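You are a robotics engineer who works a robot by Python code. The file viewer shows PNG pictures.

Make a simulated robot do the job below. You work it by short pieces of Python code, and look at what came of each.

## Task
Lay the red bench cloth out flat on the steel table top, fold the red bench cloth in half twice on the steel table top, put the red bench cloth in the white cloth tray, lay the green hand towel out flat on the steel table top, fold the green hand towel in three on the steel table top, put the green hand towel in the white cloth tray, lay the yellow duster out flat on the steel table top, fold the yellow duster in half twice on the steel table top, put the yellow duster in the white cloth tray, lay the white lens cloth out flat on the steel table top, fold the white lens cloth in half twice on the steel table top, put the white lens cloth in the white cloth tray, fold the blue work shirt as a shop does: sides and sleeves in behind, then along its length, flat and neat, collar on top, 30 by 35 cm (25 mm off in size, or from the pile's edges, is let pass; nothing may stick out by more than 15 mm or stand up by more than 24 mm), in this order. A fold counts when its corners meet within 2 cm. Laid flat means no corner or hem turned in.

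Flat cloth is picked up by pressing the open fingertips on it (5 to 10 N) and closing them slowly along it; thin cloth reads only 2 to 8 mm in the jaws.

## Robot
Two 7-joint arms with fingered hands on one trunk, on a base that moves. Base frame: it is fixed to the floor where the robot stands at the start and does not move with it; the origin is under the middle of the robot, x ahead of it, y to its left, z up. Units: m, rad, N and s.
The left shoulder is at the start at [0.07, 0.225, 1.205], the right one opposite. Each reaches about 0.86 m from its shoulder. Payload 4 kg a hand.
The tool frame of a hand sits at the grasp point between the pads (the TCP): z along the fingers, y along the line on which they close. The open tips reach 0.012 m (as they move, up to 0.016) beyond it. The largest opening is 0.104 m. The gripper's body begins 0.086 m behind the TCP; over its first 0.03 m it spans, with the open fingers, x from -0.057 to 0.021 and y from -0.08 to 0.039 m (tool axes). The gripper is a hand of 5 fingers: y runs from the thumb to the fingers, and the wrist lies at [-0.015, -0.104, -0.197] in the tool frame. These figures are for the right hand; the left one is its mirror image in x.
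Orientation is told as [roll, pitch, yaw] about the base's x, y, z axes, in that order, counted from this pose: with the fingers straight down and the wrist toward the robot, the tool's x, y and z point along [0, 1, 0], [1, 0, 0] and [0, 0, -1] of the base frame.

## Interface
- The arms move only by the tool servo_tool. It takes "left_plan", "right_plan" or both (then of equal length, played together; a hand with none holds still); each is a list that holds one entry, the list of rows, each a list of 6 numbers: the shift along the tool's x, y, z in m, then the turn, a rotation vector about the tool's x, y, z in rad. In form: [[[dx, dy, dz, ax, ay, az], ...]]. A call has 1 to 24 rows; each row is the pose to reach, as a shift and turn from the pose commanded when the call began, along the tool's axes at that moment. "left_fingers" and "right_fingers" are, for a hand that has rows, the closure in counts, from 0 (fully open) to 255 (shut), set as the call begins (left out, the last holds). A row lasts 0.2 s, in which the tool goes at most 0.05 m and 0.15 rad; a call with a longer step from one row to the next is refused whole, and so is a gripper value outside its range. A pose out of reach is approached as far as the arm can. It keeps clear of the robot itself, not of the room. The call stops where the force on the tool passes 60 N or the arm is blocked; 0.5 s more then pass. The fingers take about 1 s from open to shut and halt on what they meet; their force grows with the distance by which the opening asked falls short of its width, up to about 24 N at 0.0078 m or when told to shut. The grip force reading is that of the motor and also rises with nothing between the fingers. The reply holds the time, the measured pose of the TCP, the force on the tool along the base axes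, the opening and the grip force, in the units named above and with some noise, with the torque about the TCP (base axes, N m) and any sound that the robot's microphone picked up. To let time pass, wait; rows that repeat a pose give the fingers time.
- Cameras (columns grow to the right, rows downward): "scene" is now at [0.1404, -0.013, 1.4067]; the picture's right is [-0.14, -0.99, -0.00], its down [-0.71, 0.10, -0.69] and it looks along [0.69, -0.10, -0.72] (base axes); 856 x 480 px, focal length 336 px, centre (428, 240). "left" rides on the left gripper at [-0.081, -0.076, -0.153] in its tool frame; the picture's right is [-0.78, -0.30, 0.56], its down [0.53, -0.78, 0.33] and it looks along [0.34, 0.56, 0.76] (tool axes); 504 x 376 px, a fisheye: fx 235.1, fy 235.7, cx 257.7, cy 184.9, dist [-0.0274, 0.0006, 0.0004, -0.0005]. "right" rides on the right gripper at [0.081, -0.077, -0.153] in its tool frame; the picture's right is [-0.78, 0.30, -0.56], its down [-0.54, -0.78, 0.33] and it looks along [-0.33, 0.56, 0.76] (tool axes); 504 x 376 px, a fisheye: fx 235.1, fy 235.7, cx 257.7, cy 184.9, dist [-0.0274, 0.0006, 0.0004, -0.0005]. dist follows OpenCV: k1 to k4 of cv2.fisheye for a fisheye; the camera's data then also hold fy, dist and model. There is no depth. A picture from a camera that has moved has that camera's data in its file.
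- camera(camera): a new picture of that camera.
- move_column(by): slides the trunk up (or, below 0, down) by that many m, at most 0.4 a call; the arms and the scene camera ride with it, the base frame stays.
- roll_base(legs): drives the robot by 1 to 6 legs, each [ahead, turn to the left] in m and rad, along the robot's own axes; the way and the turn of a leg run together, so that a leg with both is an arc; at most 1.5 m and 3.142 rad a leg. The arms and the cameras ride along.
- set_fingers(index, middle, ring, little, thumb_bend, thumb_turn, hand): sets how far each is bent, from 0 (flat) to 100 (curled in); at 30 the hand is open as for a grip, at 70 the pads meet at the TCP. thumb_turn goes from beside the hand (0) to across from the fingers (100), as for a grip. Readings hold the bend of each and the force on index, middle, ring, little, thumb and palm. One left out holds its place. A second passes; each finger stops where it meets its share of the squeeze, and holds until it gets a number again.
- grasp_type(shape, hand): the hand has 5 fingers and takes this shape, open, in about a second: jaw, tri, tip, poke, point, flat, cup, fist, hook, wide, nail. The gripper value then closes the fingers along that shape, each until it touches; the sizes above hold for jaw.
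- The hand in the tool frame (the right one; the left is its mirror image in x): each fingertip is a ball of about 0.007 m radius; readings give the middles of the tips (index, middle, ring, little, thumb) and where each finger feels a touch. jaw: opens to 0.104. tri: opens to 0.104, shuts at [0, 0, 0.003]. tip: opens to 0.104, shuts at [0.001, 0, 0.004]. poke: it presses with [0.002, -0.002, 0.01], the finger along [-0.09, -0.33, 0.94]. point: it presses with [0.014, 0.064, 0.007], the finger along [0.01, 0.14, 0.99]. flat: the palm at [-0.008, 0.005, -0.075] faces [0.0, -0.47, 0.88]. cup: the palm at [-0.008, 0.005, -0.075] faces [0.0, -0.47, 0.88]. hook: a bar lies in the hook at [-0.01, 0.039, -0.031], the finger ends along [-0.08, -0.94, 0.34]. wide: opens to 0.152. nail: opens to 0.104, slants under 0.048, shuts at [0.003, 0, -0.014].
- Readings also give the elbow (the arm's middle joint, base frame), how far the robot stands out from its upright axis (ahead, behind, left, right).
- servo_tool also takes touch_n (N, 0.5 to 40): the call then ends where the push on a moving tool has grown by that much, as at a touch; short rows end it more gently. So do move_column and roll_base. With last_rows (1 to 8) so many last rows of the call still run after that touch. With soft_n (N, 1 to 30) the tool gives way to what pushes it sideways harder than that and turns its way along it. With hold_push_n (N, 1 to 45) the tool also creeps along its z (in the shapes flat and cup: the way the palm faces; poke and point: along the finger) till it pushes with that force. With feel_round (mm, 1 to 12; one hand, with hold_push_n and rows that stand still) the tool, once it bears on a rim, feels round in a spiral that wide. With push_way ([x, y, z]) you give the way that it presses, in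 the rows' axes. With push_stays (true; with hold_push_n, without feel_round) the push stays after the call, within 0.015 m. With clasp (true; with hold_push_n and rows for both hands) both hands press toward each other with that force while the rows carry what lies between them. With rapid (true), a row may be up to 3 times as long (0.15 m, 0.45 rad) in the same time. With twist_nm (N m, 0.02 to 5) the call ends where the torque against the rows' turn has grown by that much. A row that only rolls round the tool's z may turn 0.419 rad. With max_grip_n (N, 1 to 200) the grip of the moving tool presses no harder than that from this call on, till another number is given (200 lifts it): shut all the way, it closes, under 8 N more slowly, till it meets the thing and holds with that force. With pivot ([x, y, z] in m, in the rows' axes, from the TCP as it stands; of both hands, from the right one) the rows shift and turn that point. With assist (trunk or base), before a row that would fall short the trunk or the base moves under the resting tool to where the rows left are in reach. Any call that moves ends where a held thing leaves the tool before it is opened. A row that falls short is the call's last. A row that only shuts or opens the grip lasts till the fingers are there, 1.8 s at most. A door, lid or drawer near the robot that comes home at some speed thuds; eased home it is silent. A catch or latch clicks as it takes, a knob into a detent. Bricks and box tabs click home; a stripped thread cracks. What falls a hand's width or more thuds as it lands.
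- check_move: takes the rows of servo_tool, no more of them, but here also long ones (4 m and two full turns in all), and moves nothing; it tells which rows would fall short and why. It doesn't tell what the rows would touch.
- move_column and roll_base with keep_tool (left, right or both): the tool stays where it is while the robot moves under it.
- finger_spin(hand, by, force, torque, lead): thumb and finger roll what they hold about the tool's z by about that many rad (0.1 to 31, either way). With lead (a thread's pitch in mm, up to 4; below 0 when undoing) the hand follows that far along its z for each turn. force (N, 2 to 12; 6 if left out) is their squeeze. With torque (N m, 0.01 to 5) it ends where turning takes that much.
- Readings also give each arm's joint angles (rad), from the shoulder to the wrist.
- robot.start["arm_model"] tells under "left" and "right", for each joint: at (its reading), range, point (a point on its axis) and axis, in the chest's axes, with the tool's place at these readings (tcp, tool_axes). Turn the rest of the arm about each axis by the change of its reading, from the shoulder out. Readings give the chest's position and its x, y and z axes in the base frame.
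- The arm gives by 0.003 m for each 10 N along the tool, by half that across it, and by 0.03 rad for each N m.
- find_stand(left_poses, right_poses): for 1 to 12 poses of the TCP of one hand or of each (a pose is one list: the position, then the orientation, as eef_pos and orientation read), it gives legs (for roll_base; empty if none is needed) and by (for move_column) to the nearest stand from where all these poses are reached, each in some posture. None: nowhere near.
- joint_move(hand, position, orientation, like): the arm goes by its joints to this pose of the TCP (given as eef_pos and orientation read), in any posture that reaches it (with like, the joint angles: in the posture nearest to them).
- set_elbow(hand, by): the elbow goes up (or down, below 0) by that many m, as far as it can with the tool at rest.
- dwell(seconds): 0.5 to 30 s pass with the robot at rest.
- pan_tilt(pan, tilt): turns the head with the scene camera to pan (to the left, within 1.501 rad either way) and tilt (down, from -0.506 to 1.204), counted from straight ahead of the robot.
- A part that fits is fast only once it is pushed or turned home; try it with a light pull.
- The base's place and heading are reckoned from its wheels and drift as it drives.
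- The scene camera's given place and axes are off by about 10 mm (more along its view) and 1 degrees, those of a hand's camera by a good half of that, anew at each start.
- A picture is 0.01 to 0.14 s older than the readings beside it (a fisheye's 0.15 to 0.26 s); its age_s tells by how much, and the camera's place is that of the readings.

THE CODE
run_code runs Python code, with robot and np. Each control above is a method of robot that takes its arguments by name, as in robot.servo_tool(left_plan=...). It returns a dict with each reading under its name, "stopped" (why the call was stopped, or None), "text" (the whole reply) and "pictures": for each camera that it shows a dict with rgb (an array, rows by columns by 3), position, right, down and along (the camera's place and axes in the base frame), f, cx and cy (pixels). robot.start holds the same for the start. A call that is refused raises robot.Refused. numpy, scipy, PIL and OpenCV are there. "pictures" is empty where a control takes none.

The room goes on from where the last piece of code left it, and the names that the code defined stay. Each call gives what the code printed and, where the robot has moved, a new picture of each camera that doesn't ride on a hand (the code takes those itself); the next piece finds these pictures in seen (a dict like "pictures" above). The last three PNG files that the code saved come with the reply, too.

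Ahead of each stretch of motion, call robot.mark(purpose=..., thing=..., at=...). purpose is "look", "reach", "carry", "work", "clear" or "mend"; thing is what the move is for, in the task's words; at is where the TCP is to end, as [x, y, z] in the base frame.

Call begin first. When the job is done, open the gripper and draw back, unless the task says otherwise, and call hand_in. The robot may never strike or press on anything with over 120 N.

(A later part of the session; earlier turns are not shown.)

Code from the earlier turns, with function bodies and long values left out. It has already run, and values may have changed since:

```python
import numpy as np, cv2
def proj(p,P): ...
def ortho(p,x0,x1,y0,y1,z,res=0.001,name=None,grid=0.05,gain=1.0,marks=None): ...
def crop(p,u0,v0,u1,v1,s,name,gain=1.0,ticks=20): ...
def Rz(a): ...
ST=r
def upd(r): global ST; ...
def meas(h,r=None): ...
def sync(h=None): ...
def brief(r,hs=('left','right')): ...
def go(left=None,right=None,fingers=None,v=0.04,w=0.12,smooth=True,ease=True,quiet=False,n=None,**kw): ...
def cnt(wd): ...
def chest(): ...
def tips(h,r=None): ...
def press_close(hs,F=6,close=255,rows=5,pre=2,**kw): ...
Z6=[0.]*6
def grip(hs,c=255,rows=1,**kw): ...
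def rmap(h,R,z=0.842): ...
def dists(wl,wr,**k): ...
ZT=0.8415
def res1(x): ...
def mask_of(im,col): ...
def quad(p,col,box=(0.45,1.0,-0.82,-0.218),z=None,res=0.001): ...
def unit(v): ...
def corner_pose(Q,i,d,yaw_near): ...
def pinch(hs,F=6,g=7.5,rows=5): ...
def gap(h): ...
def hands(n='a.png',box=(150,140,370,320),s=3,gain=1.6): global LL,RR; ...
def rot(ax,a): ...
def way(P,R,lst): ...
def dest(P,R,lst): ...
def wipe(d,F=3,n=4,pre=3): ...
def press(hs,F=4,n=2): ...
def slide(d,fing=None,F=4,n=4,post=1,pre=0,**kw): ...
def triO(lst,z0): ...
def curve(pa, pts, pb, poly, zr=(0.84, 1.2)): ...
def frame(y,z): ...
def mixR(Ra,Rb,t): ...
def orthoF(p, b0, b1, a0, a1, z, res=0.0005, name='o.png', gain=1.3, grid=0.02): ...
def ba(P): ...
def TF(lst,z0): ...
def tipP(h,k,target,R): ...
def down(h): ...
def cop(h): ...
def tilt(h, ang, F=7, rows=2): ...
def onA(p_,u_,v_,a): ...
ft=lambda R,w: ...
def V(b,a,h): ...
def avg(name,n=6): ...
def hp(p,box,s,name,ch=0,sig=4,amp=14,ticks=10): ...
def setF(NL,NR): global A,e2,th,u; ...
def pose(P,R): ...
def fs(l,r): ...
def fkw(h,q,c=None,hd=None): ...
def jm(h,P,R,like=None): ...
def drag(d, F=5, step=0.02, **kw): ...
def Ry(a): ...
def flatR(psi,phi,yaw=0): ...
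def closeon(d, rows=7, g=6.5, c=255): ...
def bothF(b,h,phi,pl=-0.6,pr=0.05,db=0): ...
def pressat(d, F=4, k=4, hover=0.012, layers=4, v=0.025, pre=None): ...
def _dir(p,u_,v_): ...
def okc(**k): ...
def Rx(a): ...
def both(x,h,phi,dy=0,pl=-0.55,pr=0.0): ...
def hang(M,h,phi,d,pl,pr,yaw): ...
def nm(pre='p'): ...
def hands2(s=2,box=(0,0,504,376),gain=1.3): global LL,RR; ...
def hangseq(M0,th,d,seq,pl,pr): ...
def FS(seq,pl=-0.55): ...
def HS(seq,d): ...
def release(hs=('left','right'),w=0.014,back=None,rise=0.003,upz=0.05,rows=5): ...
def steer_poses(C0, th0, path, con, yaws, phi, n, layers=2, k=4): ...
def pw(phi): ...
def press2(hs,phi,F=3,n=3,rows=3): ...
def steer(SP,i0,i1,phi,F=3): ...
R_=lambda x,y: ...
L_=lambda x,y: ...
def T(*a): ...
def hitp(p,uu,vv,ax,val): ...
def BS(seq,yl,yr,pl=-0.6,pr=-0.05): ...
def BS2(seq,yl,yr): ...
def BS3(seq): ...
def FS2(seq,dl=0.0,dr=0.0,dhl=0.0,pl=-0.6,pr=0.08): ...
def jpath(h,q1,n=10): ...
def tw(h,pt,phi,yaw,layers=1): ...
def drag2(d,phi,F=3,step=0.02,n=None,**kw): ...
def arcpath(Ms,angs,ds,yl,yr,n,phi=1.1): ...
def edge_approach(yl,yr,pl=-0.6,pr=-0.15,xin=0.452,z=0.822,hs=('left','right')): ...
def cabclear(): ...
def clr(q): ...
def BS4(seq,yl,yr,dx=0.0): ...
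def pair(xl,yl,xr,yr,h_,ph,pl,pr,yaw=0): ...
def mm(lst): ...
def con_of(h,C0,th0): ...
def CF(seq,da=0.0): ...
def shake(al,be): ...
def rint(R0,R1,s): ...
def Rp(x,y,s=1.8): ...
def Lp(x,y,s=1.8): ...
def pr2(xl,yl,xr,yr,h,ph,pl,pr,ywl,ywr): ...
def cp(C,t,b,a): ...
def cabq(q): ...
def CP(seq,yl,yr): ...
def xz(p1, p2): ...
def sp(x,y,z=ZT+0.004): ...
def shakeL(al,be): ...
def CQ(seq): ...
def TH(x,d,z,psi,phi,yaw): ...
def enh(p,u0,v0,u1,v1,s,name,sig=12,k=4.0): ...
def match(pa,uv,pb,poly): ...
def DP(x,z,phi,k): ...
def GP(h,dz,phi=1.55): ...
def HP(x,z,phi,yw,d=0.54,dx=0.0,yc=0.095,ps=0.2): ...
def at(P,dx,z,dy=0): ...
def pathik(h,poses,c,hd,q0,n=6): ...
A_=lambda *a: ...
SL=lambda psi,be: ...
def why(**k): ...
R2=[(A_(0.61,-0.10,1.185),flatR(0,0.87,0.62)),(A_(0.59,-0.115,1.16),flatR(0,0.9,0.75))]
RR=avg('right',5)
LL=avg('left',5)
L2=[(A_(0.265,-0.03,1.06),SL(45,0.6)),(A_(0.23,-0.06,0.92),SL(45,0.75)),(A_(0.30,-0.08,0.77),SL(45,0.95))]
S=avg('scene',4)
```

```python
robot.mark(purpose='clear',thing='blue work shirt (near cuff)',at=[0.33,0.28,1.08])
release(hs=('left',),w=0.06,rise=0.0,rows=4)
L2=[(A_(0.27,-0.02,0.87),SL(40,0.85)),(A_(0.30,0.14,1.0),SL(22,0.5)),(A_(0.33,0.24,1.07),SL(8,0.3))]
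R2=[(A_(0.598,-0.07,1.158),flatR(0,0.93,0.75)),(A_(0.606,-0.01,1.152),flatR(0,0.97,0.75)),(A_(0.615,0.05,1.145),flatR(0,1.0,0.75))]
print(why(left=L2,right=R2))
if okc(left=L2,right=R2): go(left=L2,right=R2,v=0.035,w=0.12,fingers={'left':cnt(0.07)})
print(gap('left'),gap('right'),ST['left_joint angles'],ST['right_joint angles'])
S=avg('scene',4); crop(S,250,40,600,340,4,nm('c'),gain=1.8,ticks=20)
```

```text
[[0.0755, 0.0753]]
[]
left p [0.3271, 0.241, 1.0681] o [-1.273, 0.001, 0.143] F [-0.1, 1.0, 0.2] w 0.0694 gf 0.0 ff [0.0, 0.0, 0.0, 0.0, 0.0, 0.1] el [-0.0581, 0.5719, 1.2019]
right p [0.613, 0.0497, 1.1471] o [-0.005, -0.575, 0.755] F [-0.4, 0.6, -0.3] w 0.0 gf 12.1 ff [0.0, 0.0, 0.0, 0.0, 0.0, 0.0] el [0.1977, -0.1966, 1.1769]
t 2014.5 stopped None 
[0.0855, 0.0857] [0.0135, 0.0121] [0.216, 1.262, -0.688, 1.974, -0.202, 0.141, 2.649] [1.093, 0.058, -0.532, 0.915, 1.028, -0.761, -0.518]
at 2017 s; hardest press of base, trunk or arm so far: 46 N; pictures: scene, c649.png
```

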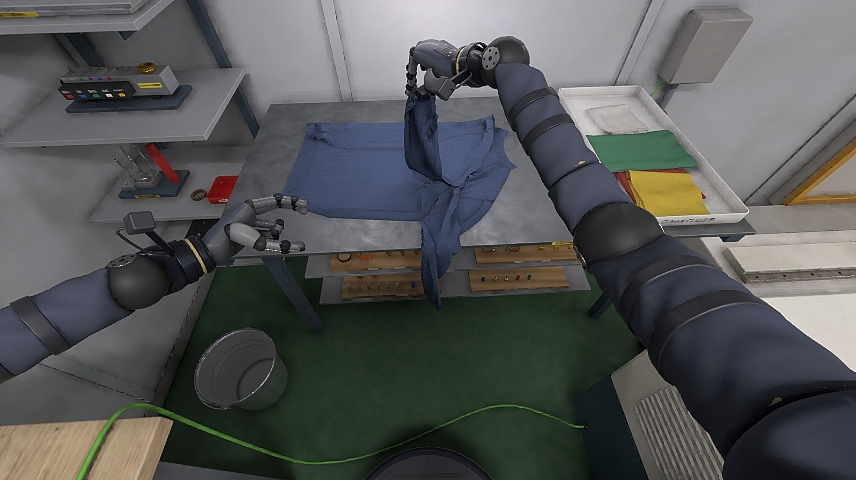

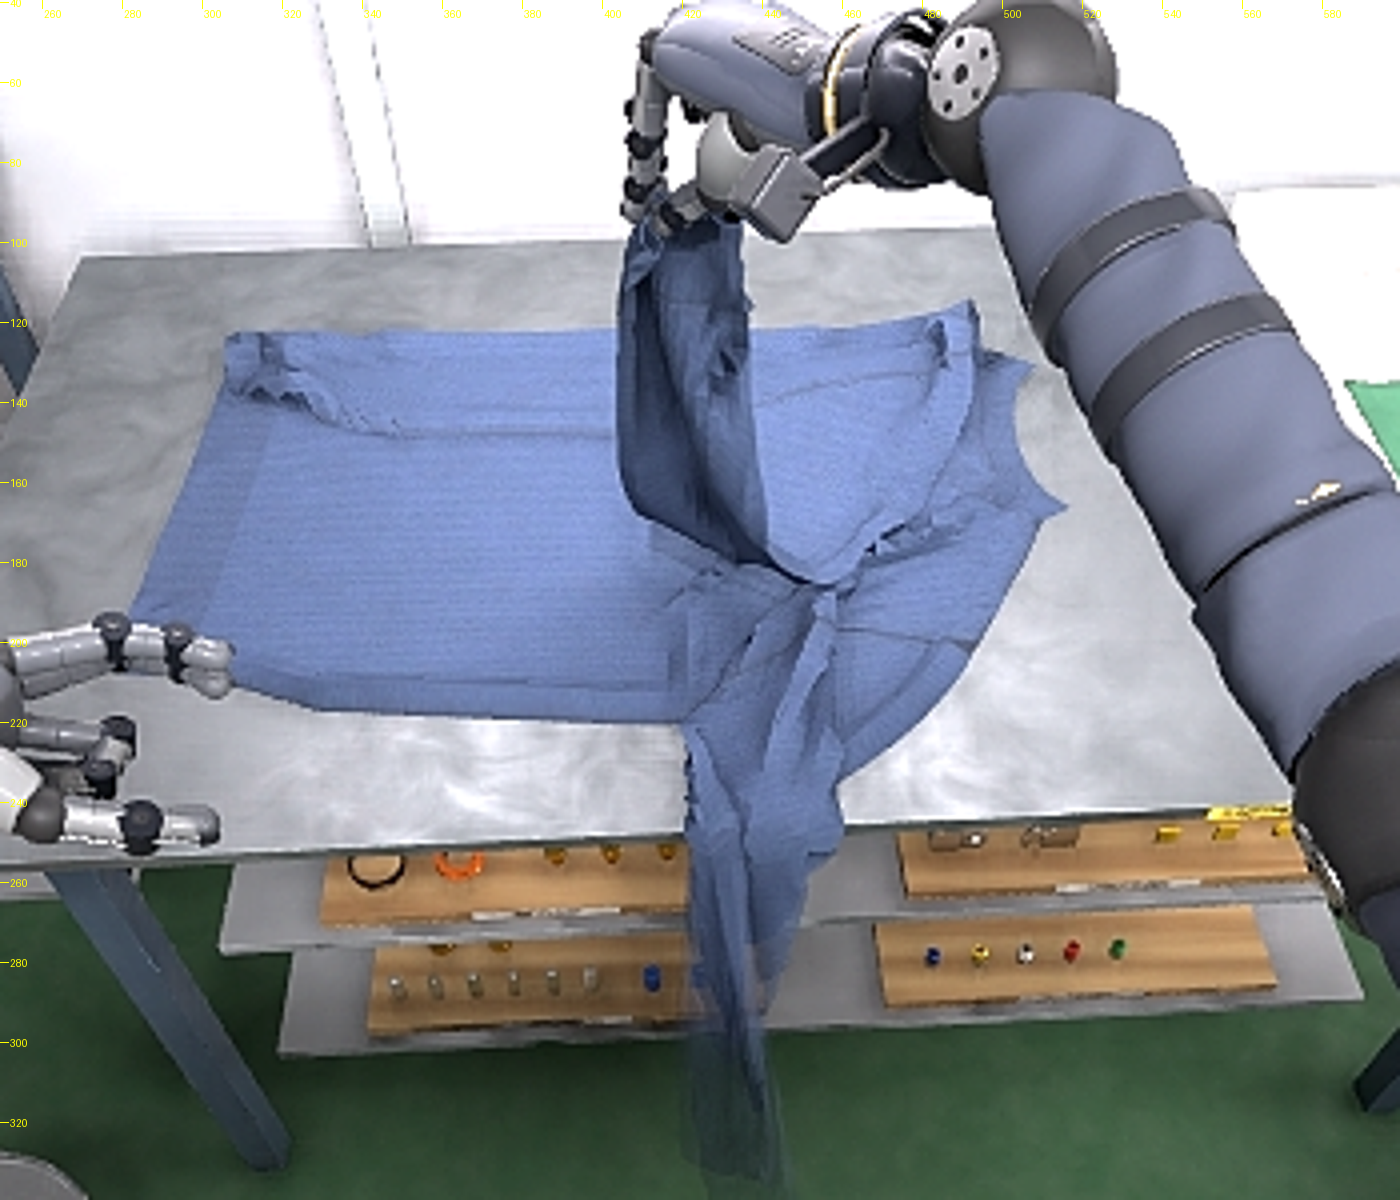

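```python
robot.mark(purpose='reach',thing='blue work shirt (far cuff, hand-over)',at=[0.62,0.07,1.09])
r=upd(robot.roll_base(legs=[[0.295,0.0]],keep_tool='right')); sync(); brief(r); print(chest(),gap('right'),ST['right_joint angles'])
LL=avg('left',3); S=avg('scene',3); RR=avg('right',3)
crop(LL,100,60,504,376,4,nm('c'),gain=2.0,ticks=20)
crop(S,200,100,650,440,3,nm('c'),gain=1.8,ticks=20)
```

```text
left p [0.6191, 0.2428, 1.0663] o [-1.271, 0.0, 0.152] F [0.3, -0.8, -1.1] w 0.0694 gf 0.1 ff [0.1, 0.1, 0.0, 0.0, 0.0, 0.1] el [0.234, 0.5733, 1.2084]
right p [0.6119, 0.0545, 1.1475] o [-0.005, -0.573, 0.765] F [0.0, 0.1, -1.1] w 0.0 gf 12.0 ff [0.0, 0.1, 0.1, 0.0, 0.1, 0.0] el [0.3608, -0.2847, 1.0438]
t 2023.4 stopped None 
(array([0.1243, 0.037 , 1.3102]), 0.001) [0.0135, 0.0121] [0.506, 0.321, -0.595, 2.269, 0.485, -1.194, 0.23]
at 2028 s; hardest press of base, trunk or arm so far: 46 N; pictures: scene, c650.png, c651.png
```

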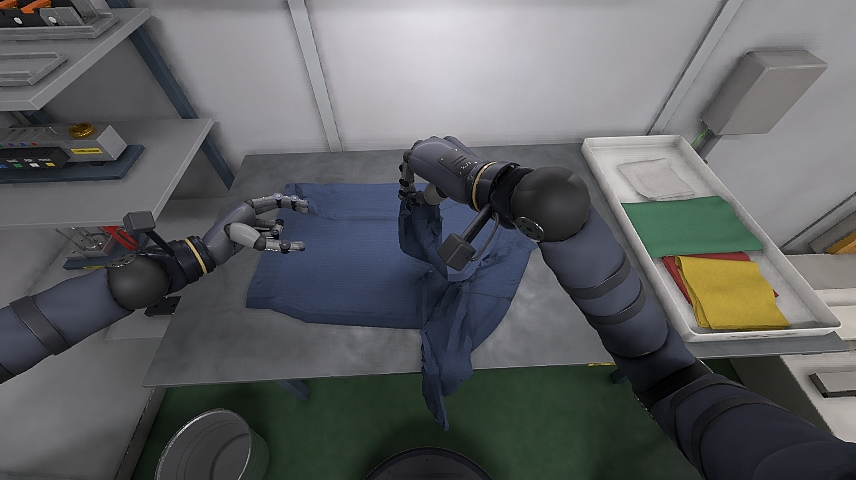

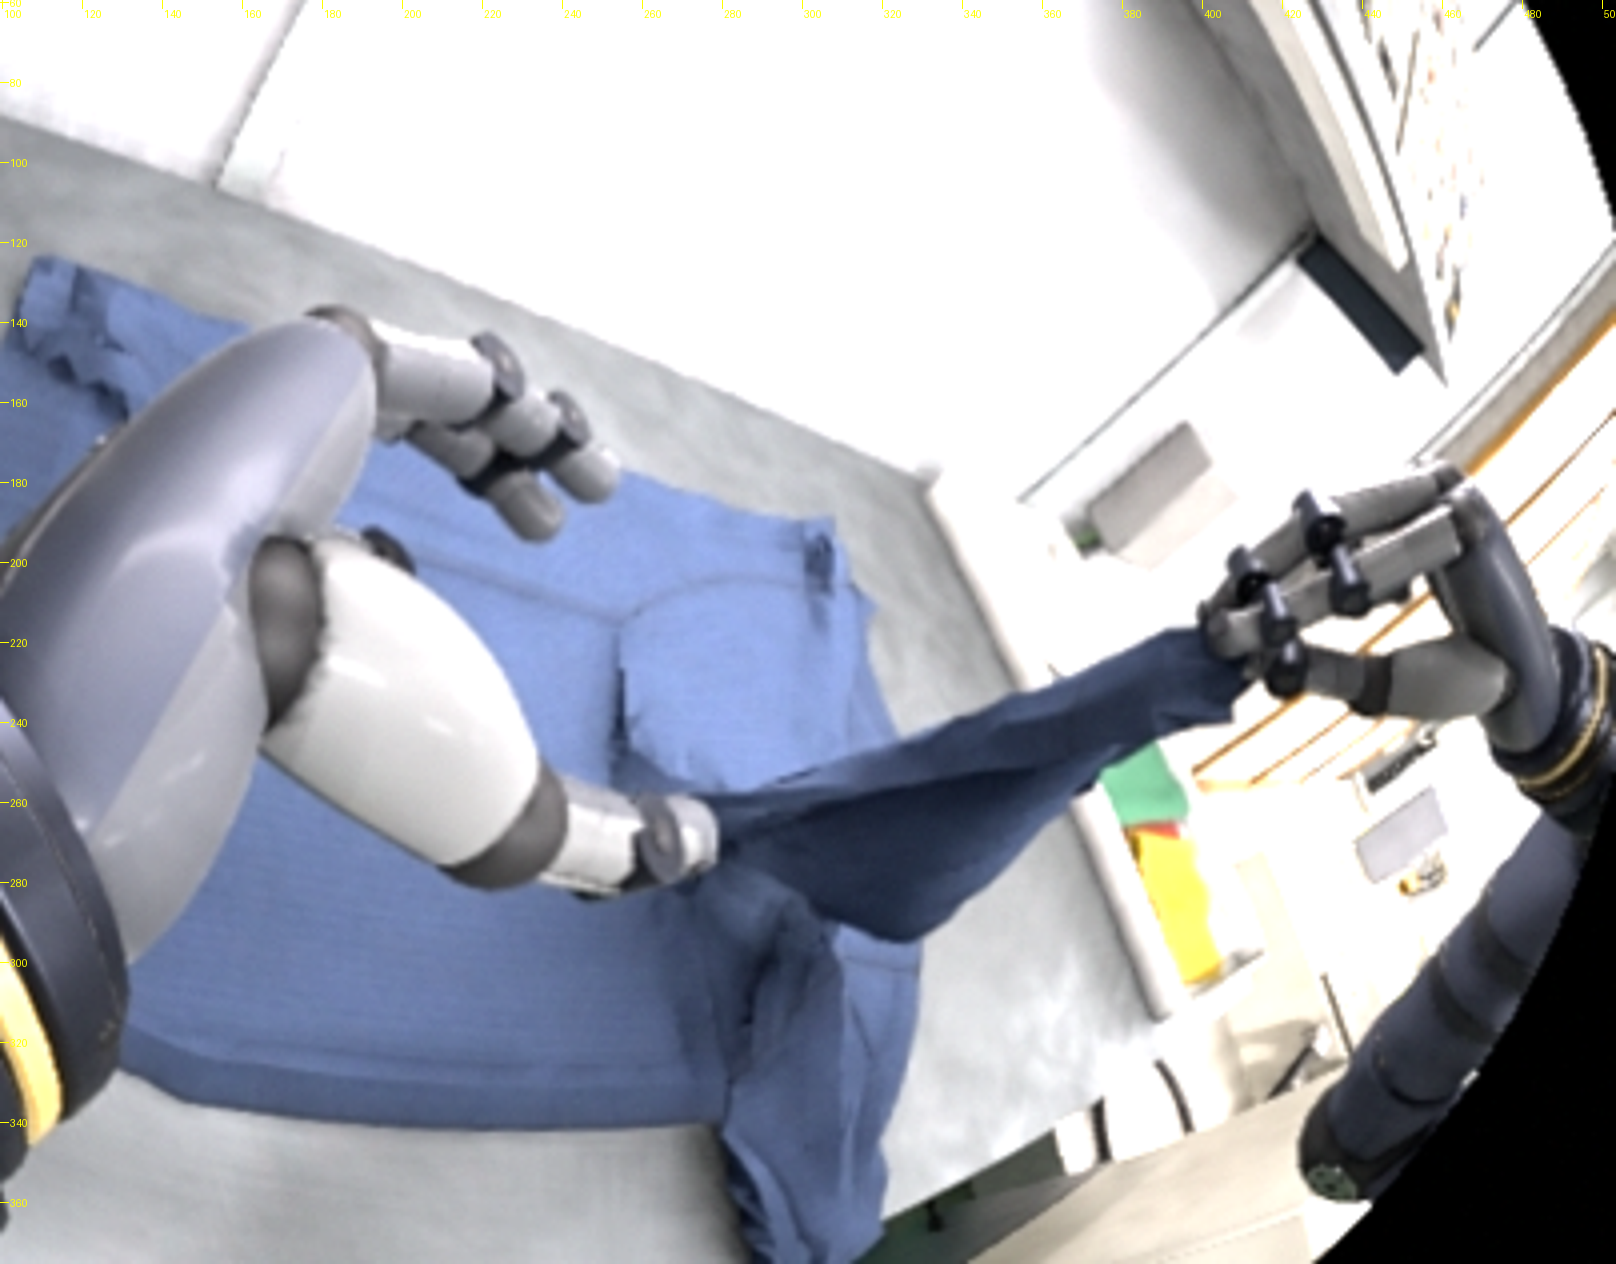

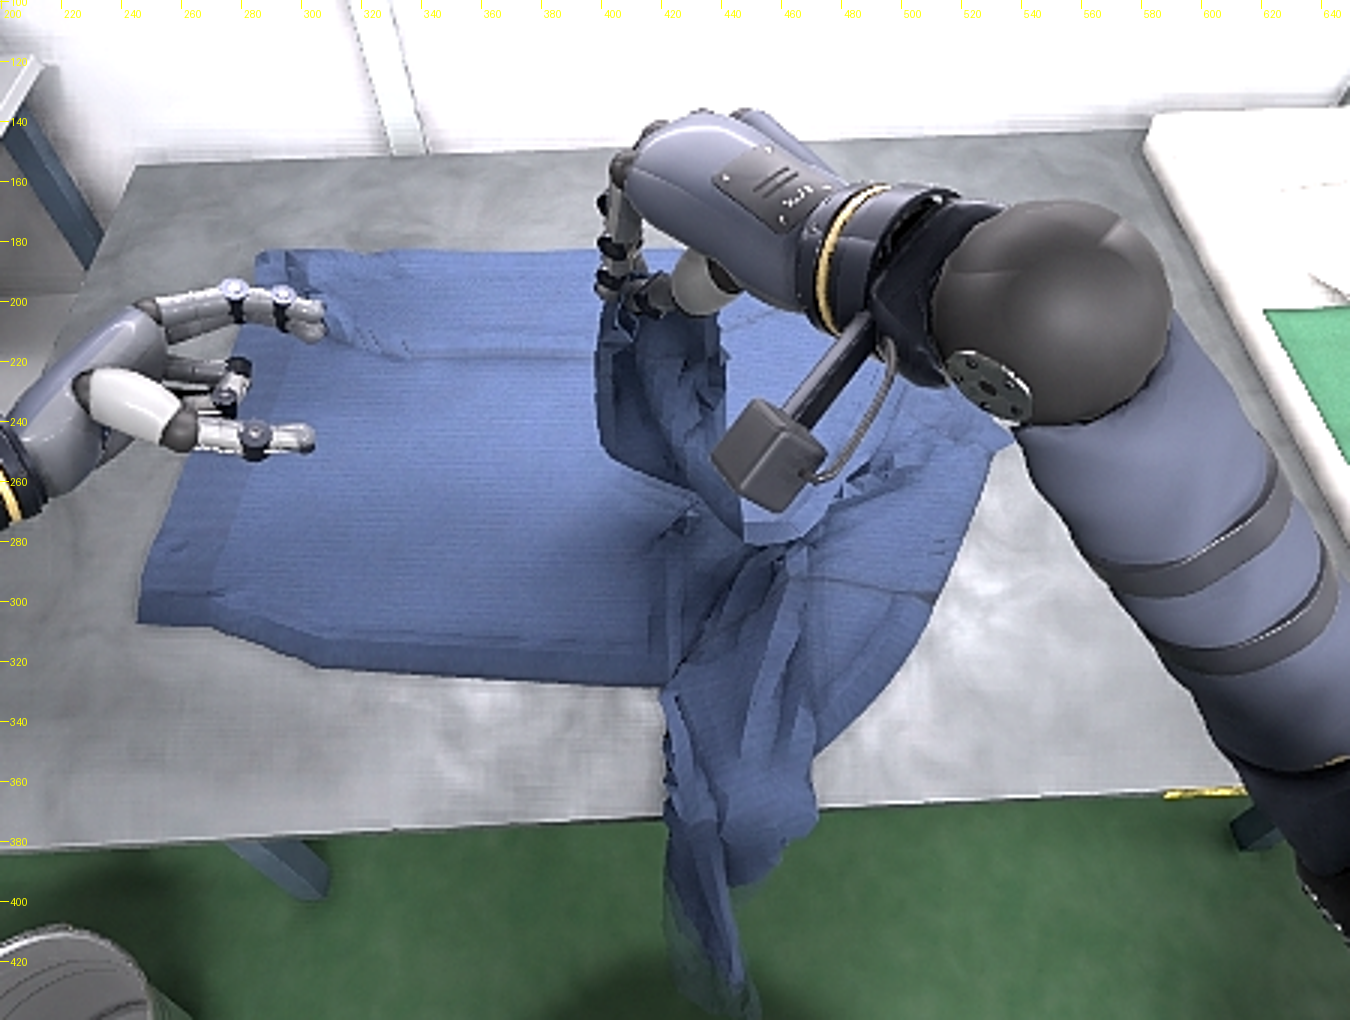

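```python
for z in (1.12,1.10,1.08):
    for y in (0.07,0.03):
        print(z,y,[tuple(np.round(proj(LL,A_(x,y,z))).astype(int).tolist()) for x in (0.59,0.61,0.63,0.65)],'S',[tuple(np.round(proj(S,A_(x,y,z))).astype(int).tolist()) for x in (0.61,0.63)])
print(proj(LL,meas('right')[0]),proj(S,meas('right')[0]))
crop(LL,330,180,450,280,10,nm('c'),gain=2.6,ticks=10)
crop(S,380,180,460,280,10,nm('c'),gain=2.6,ticks=10)
crop(RR,140,180,340,376,5,nm('c'),gain=2.8,ticks=10)
```

```text
1.12 0.07 [(396, 240), (390, 227), (383, 214), (377, 202)] S [(400, 206), (400, 197)]
1.12 0.03 [(406, 242), (400, 230), (394, 219), (388, 208)] S [(426, 206), (426, 197)]
1.1 0.07 [(384, 248), (378, 235), (372, 222), (366, 210)] S [(401, 215), (401, 206)]
1.1 0.03 [(394, 250), (389, 238), (383, 227), (378, 215)] S [(426, 215), (426, 206)]
1.08 0.07 [(371, 256), (366, 243), (360, 231), (355, 219)] S [(401, 223), (402, 214)]
1.08 0.03 [(383, 257), (378, 245), (373, 234), (368, 223)] S [(426, 223), (426, 214)]
[409.4531 214.851 ] [408.8088 192.5362]
at 2028 s; hardest press of base, trunk or arm so far: 46 N; pictures: c652.png, c653.png, c654.png
```

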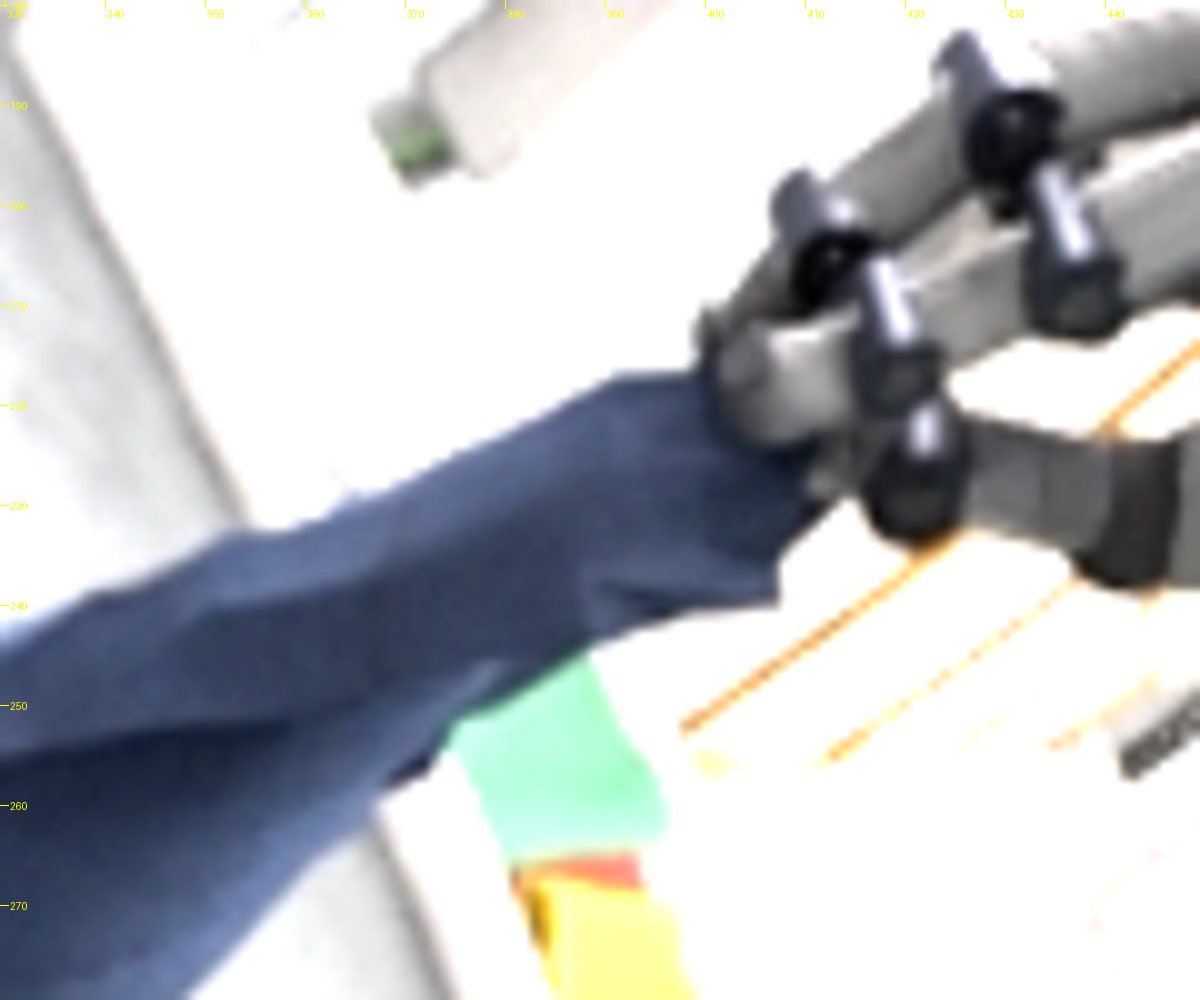

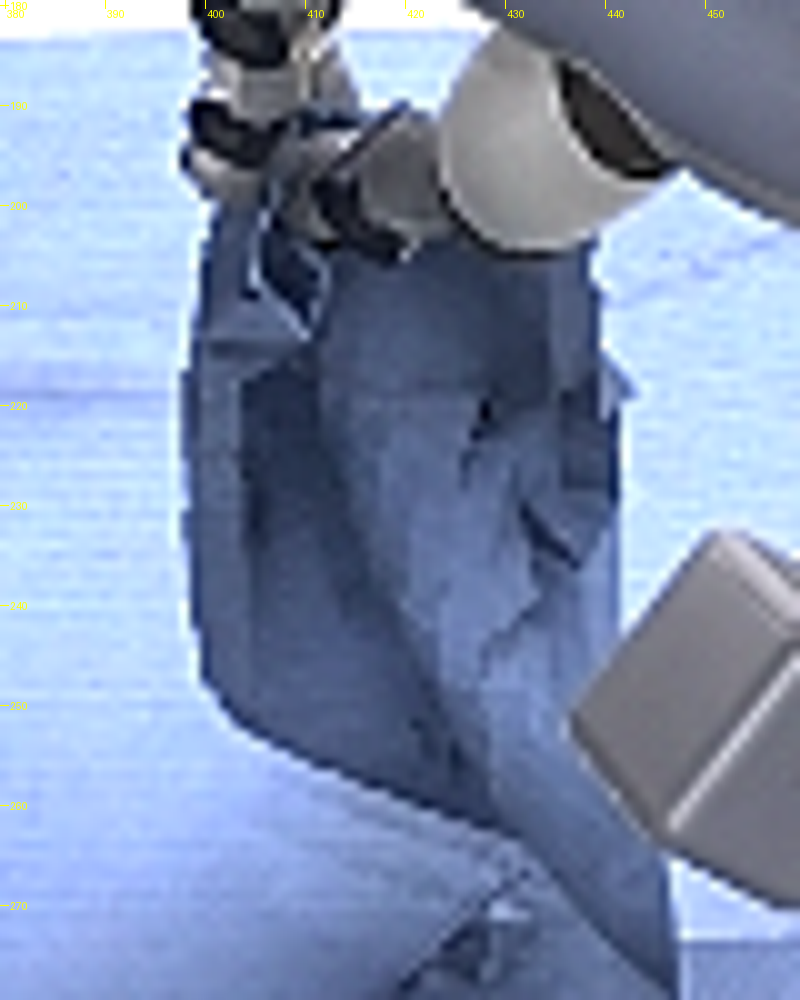

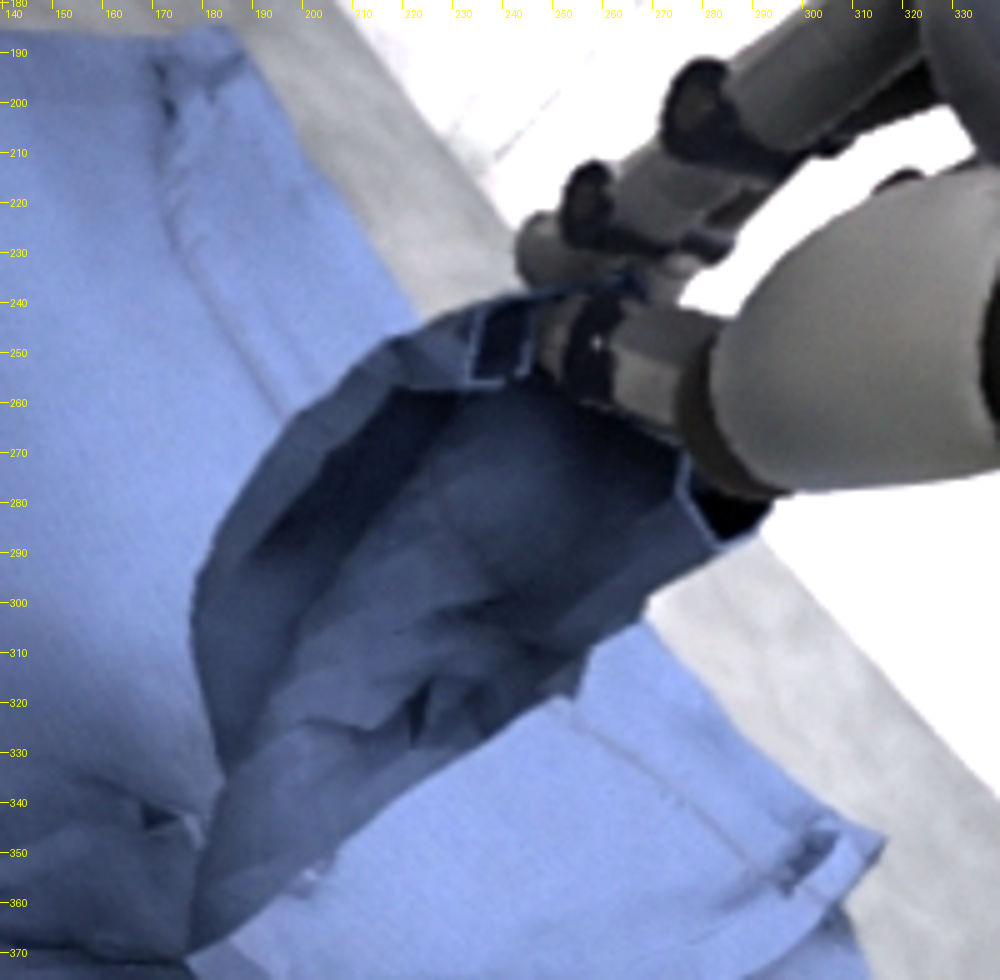

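```python
L2=[(A_(0.618,0.14,1.09),SL(2,0.17)),(A_(0.617,0.038,1.098),SL(0,0.12))]
print(why(left=L2))
if okc(left=L2): go(left=L2,v=0.025,w=0.1)
LL=avg('left',3); S=avg('scene',3); RR=avg('right',3)
crop(LL,150,100,380,330,5,nm('c'),gain=2.4,ticks=20)
crop(S,340,160,480,300,7,nm('c'),gain=2.2,ticks=20)
print(tips('left'))
```

```text
[]
left p [0.6157, 0.0388, 1.0974] o [-1.453, 0.004, 0.003] F [-0.2, -0.5, -0.6] w 0.0694 gf 0.0 ff [0.1, 0.1, 0.1, 0.1, 0.0, 0.0] el [0.3409, 0.4954, 1.1276]
t 2034.2 stopped None 
[[0.6578 0.0337 1.1057]
 [0.6581 0.0354 1.0894]
 [0.609  0.0982 1.0804]
 [0.6067 0.1053 1.0692]
 [0.5728 0.0357 1.0975]]
at 2035 s; hardest press of base, trunk or arm so far: 46 N; pictures: scene, c655.png, c656.png
```

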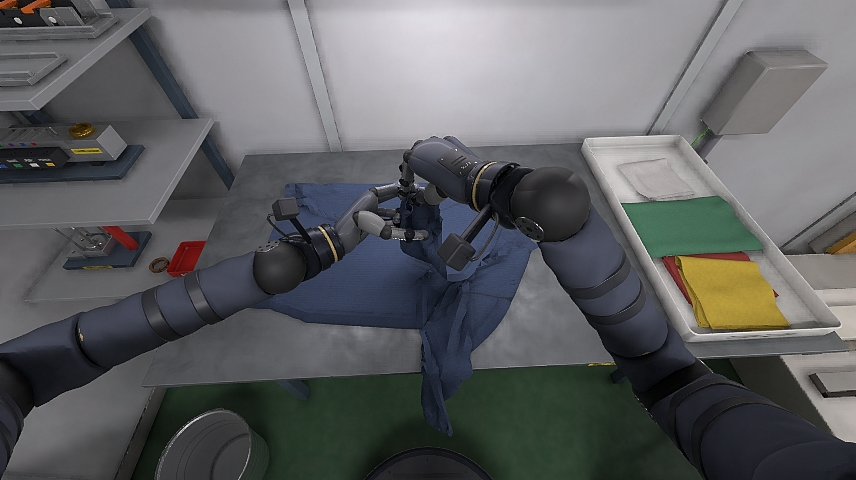

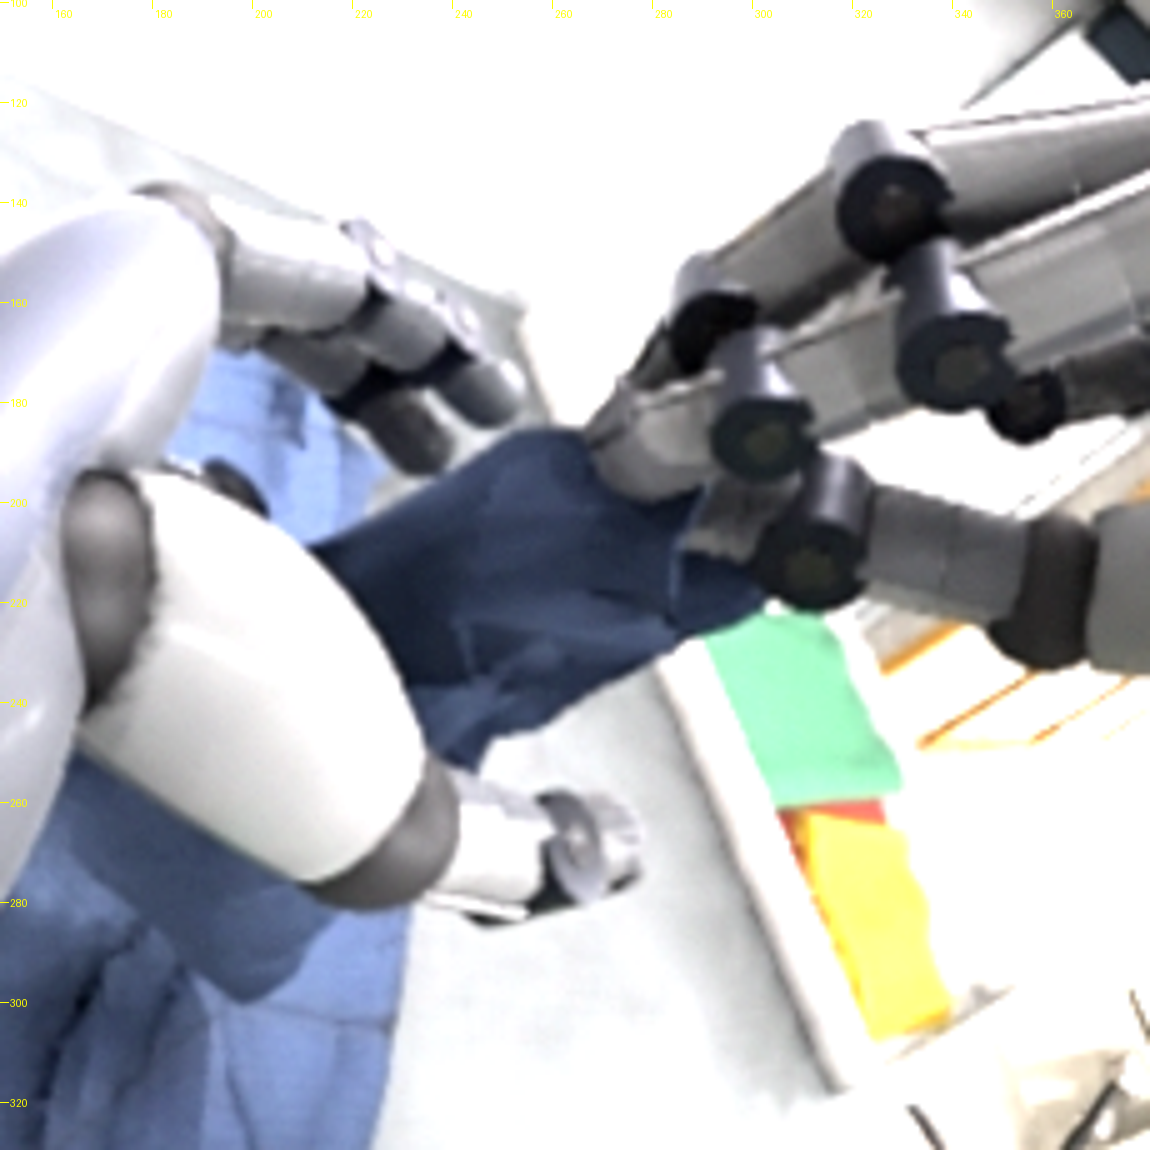

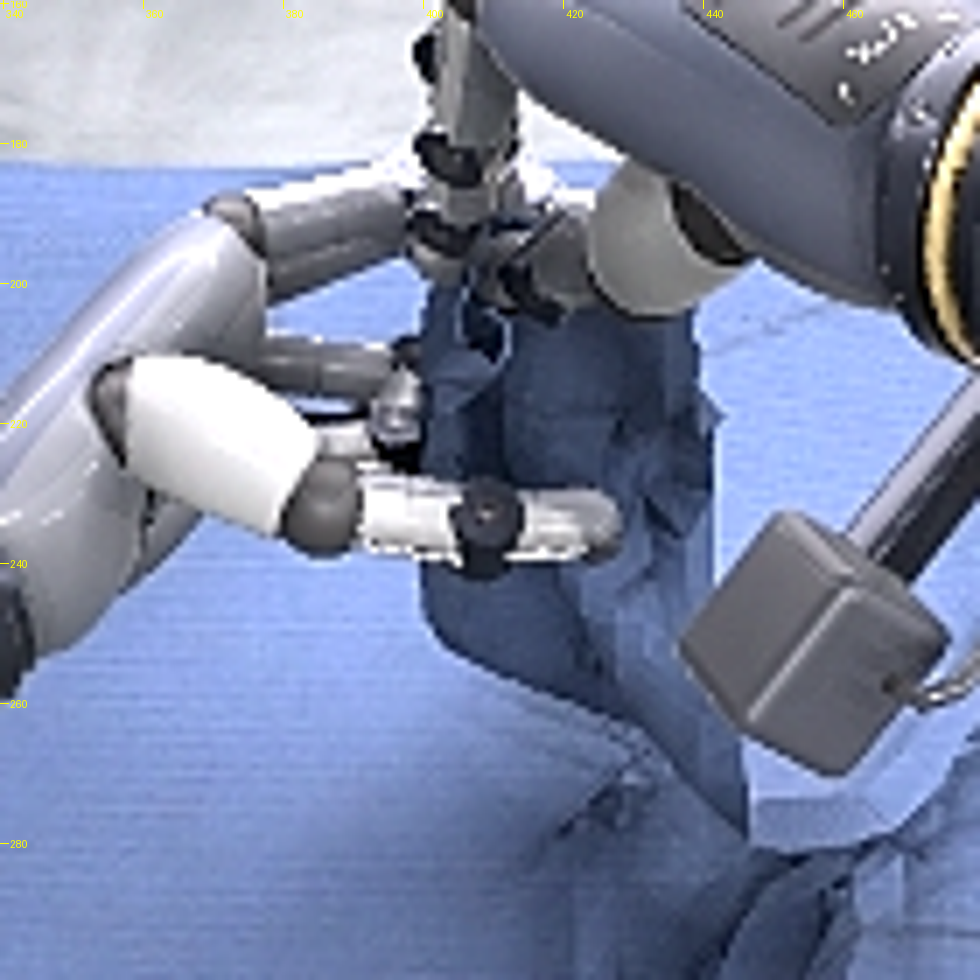

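```python
closeon({'left':[A_(0.617,0.029,1.098)]},rows=9,g=12)
g=gap('left')
if min(g)>0.0125:
    robot.mark(purpose='clear',thing='blue work shirt (far cuff)',at=[0.66,-0.12,1.16])
    release(hs=('right',),w=0.035,rise=0.012,rows=4)
hands2(s=1.8)
S=avg('scene',3); ortho(S,0.42,1.05,-0.35,0.5,ZT+0.003,res=0.0008,name=nm('o'),gain=2.3)
```

```text
left p [0.6172, 0.0295, 1.098] o [-1.453, 0.004, 0.003] F [-0.3, -0.2, 0.6] w 0.0129 gf 0.0 ff [0.0, 0.0, 0.0, 0.0, 0.1, 0.0] el [0.3468, 0.4895, 1.1294]
t 2036.8 stopped None 
left gap [0.0298, 0.0295]
[[0.0519, 0.0512]]
at 2039 s; hardest press of base, trunk or arm so far: 46 N; pictures: scene, h657.png, o658.png
```

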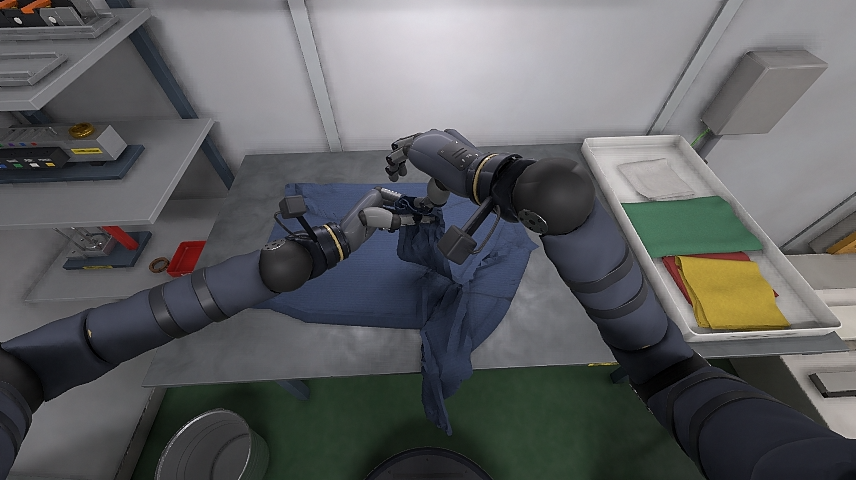

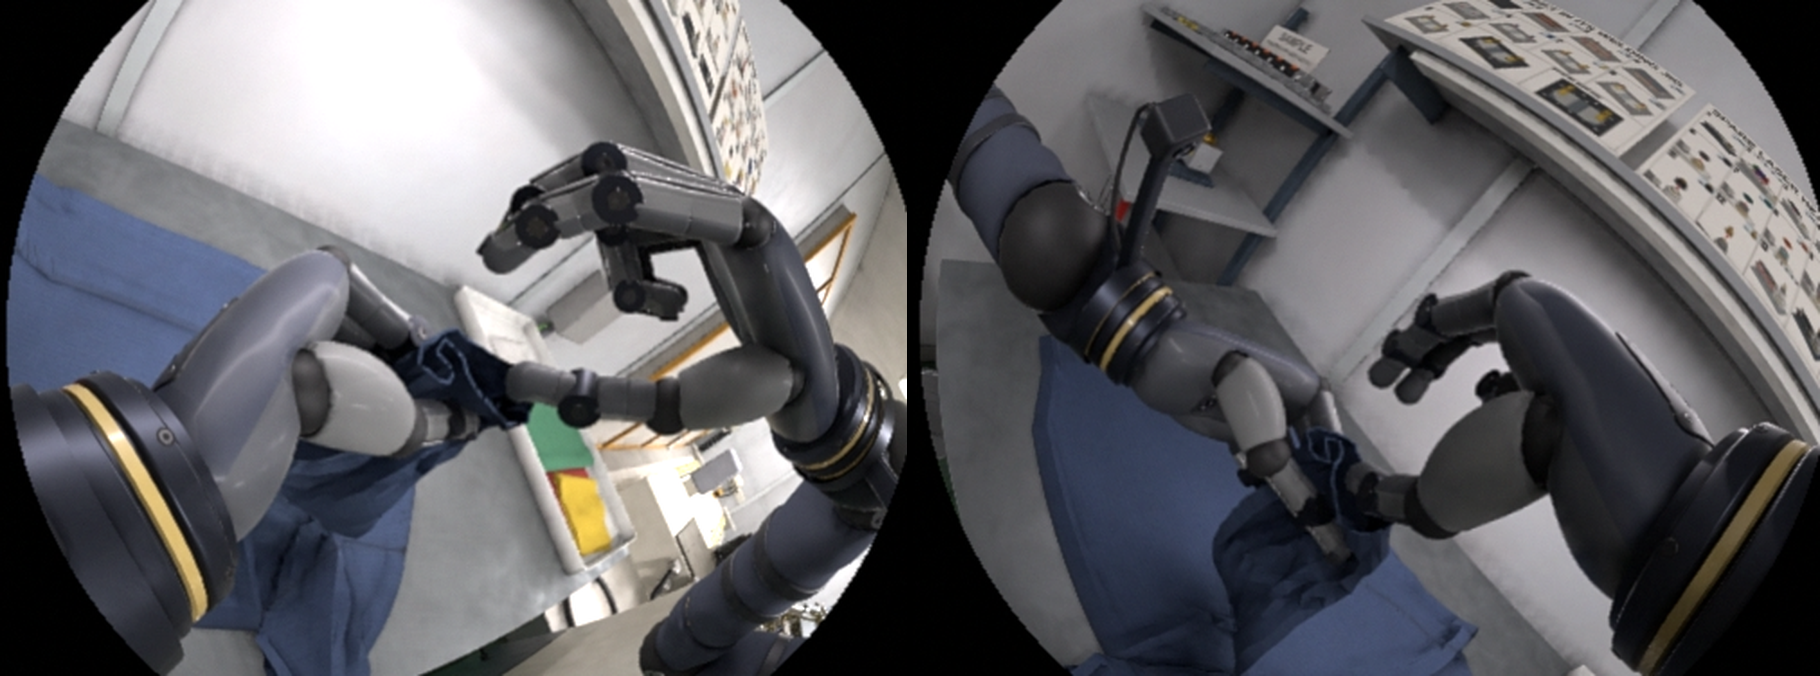

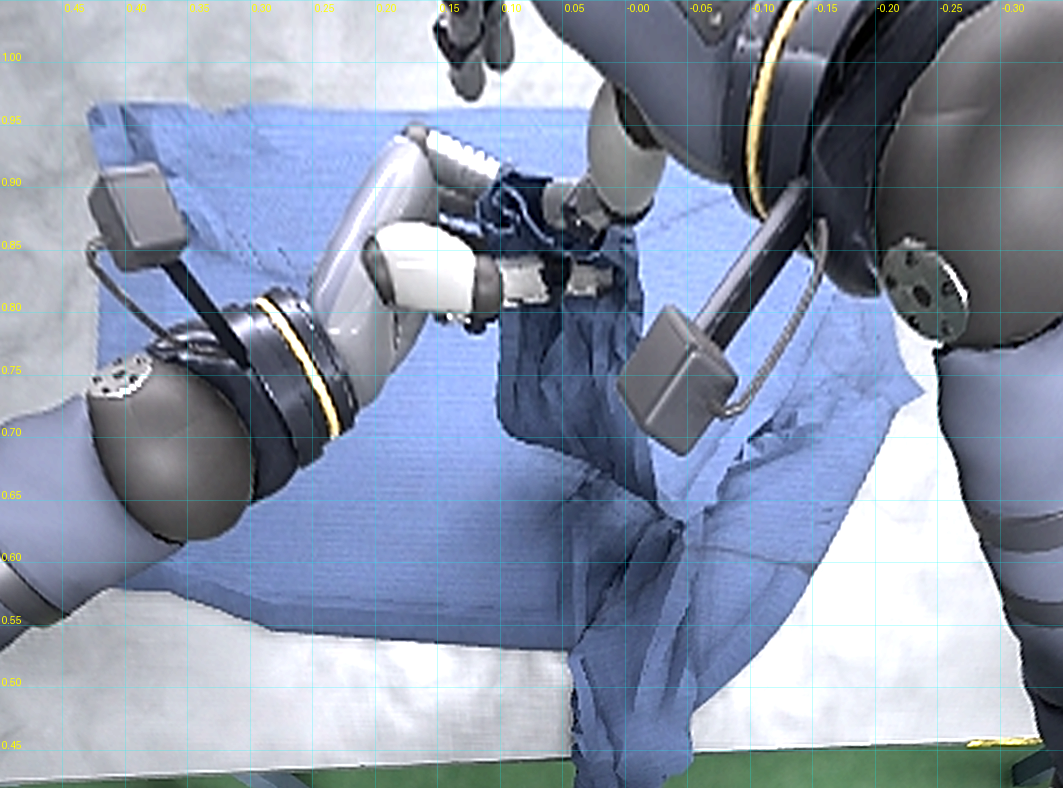

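```python
r=upd(robot.servo_tool(left_plan=[[Z6]])) if False else None
RP=flatR(0,1.3,0.4)
R2=[(A_(0.66,-0.03,1.19),flatR(0,1.05,0.68)),(A_(0.78,-0.15,1.11),flatR(0,1.18,0.52)),(A_(0.865,-0.18,1.0),RP)]
print(why(right=R2))
robot.mark(purpose='reach',thing='blue work shirt (hold far shoulder down)',at=[0.893,-0.172,0.856])
if okc(right=R2):
    go(right=R2,v=0.04,w=0.12,fingers={'right':cnt(0.012)})
    r=upd(robot.move_column(by=-0.075,keep_tool='left')); sync(); brief(r); print(chest(),gap('left'))
RR=avg('right',4); S=avg('scene',3)
ortho(RR,0.70,1.05,-0.30,0.10,ZT+0.005,res=0.0004,name=nm('o'),gain=2.3,grid=0.02)
crop(RR,100,100,420,376,4,nm('c'),gain=2.0,ticks=20)
```

```text
[]
right p [0.8632, -0.1815, 0.9993] o [0.004, -0.275, 0.404] F [1.0, 0.0, -0.6] w 0.0127 gf 0.1 ff [0.0, 0.1, 0.0, 0.0, 0.0, 0.1] el [0.4263, -0.3065, 1.1092]
t 2042.2 stopped None 
left p [0.6167, 0.0291, 1.0982] o [-1.453, 0.004, 0.004] F [-0.7, -0.2, -0.5] w 0.0001 gf 12.3 ff [0.0, 0.0, 0.0, 0.0, 0.1, 0.0] el [0.3723, 0.5059, 1.1057]
right p [0.8637, -0.1814, 0.924] o [0.002, -0.275, 0.404] F [-0.7, 0.0, -0.5] w 0.0127 gf 0.1 ff [0.1, 0.0, 0.0, 0.1, 0.0, 0.0] el [0.423, -0.3046, 1.0336]
t 2044.3 stopped None 
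(array([0.125 , 0.0366, 1.2393]), 0.001) [0.0165, 0.0167]
at 2044 s; hardest press of base, trunk or arm so far: 46 N; pictures: scene, o659.png, c660.png
```

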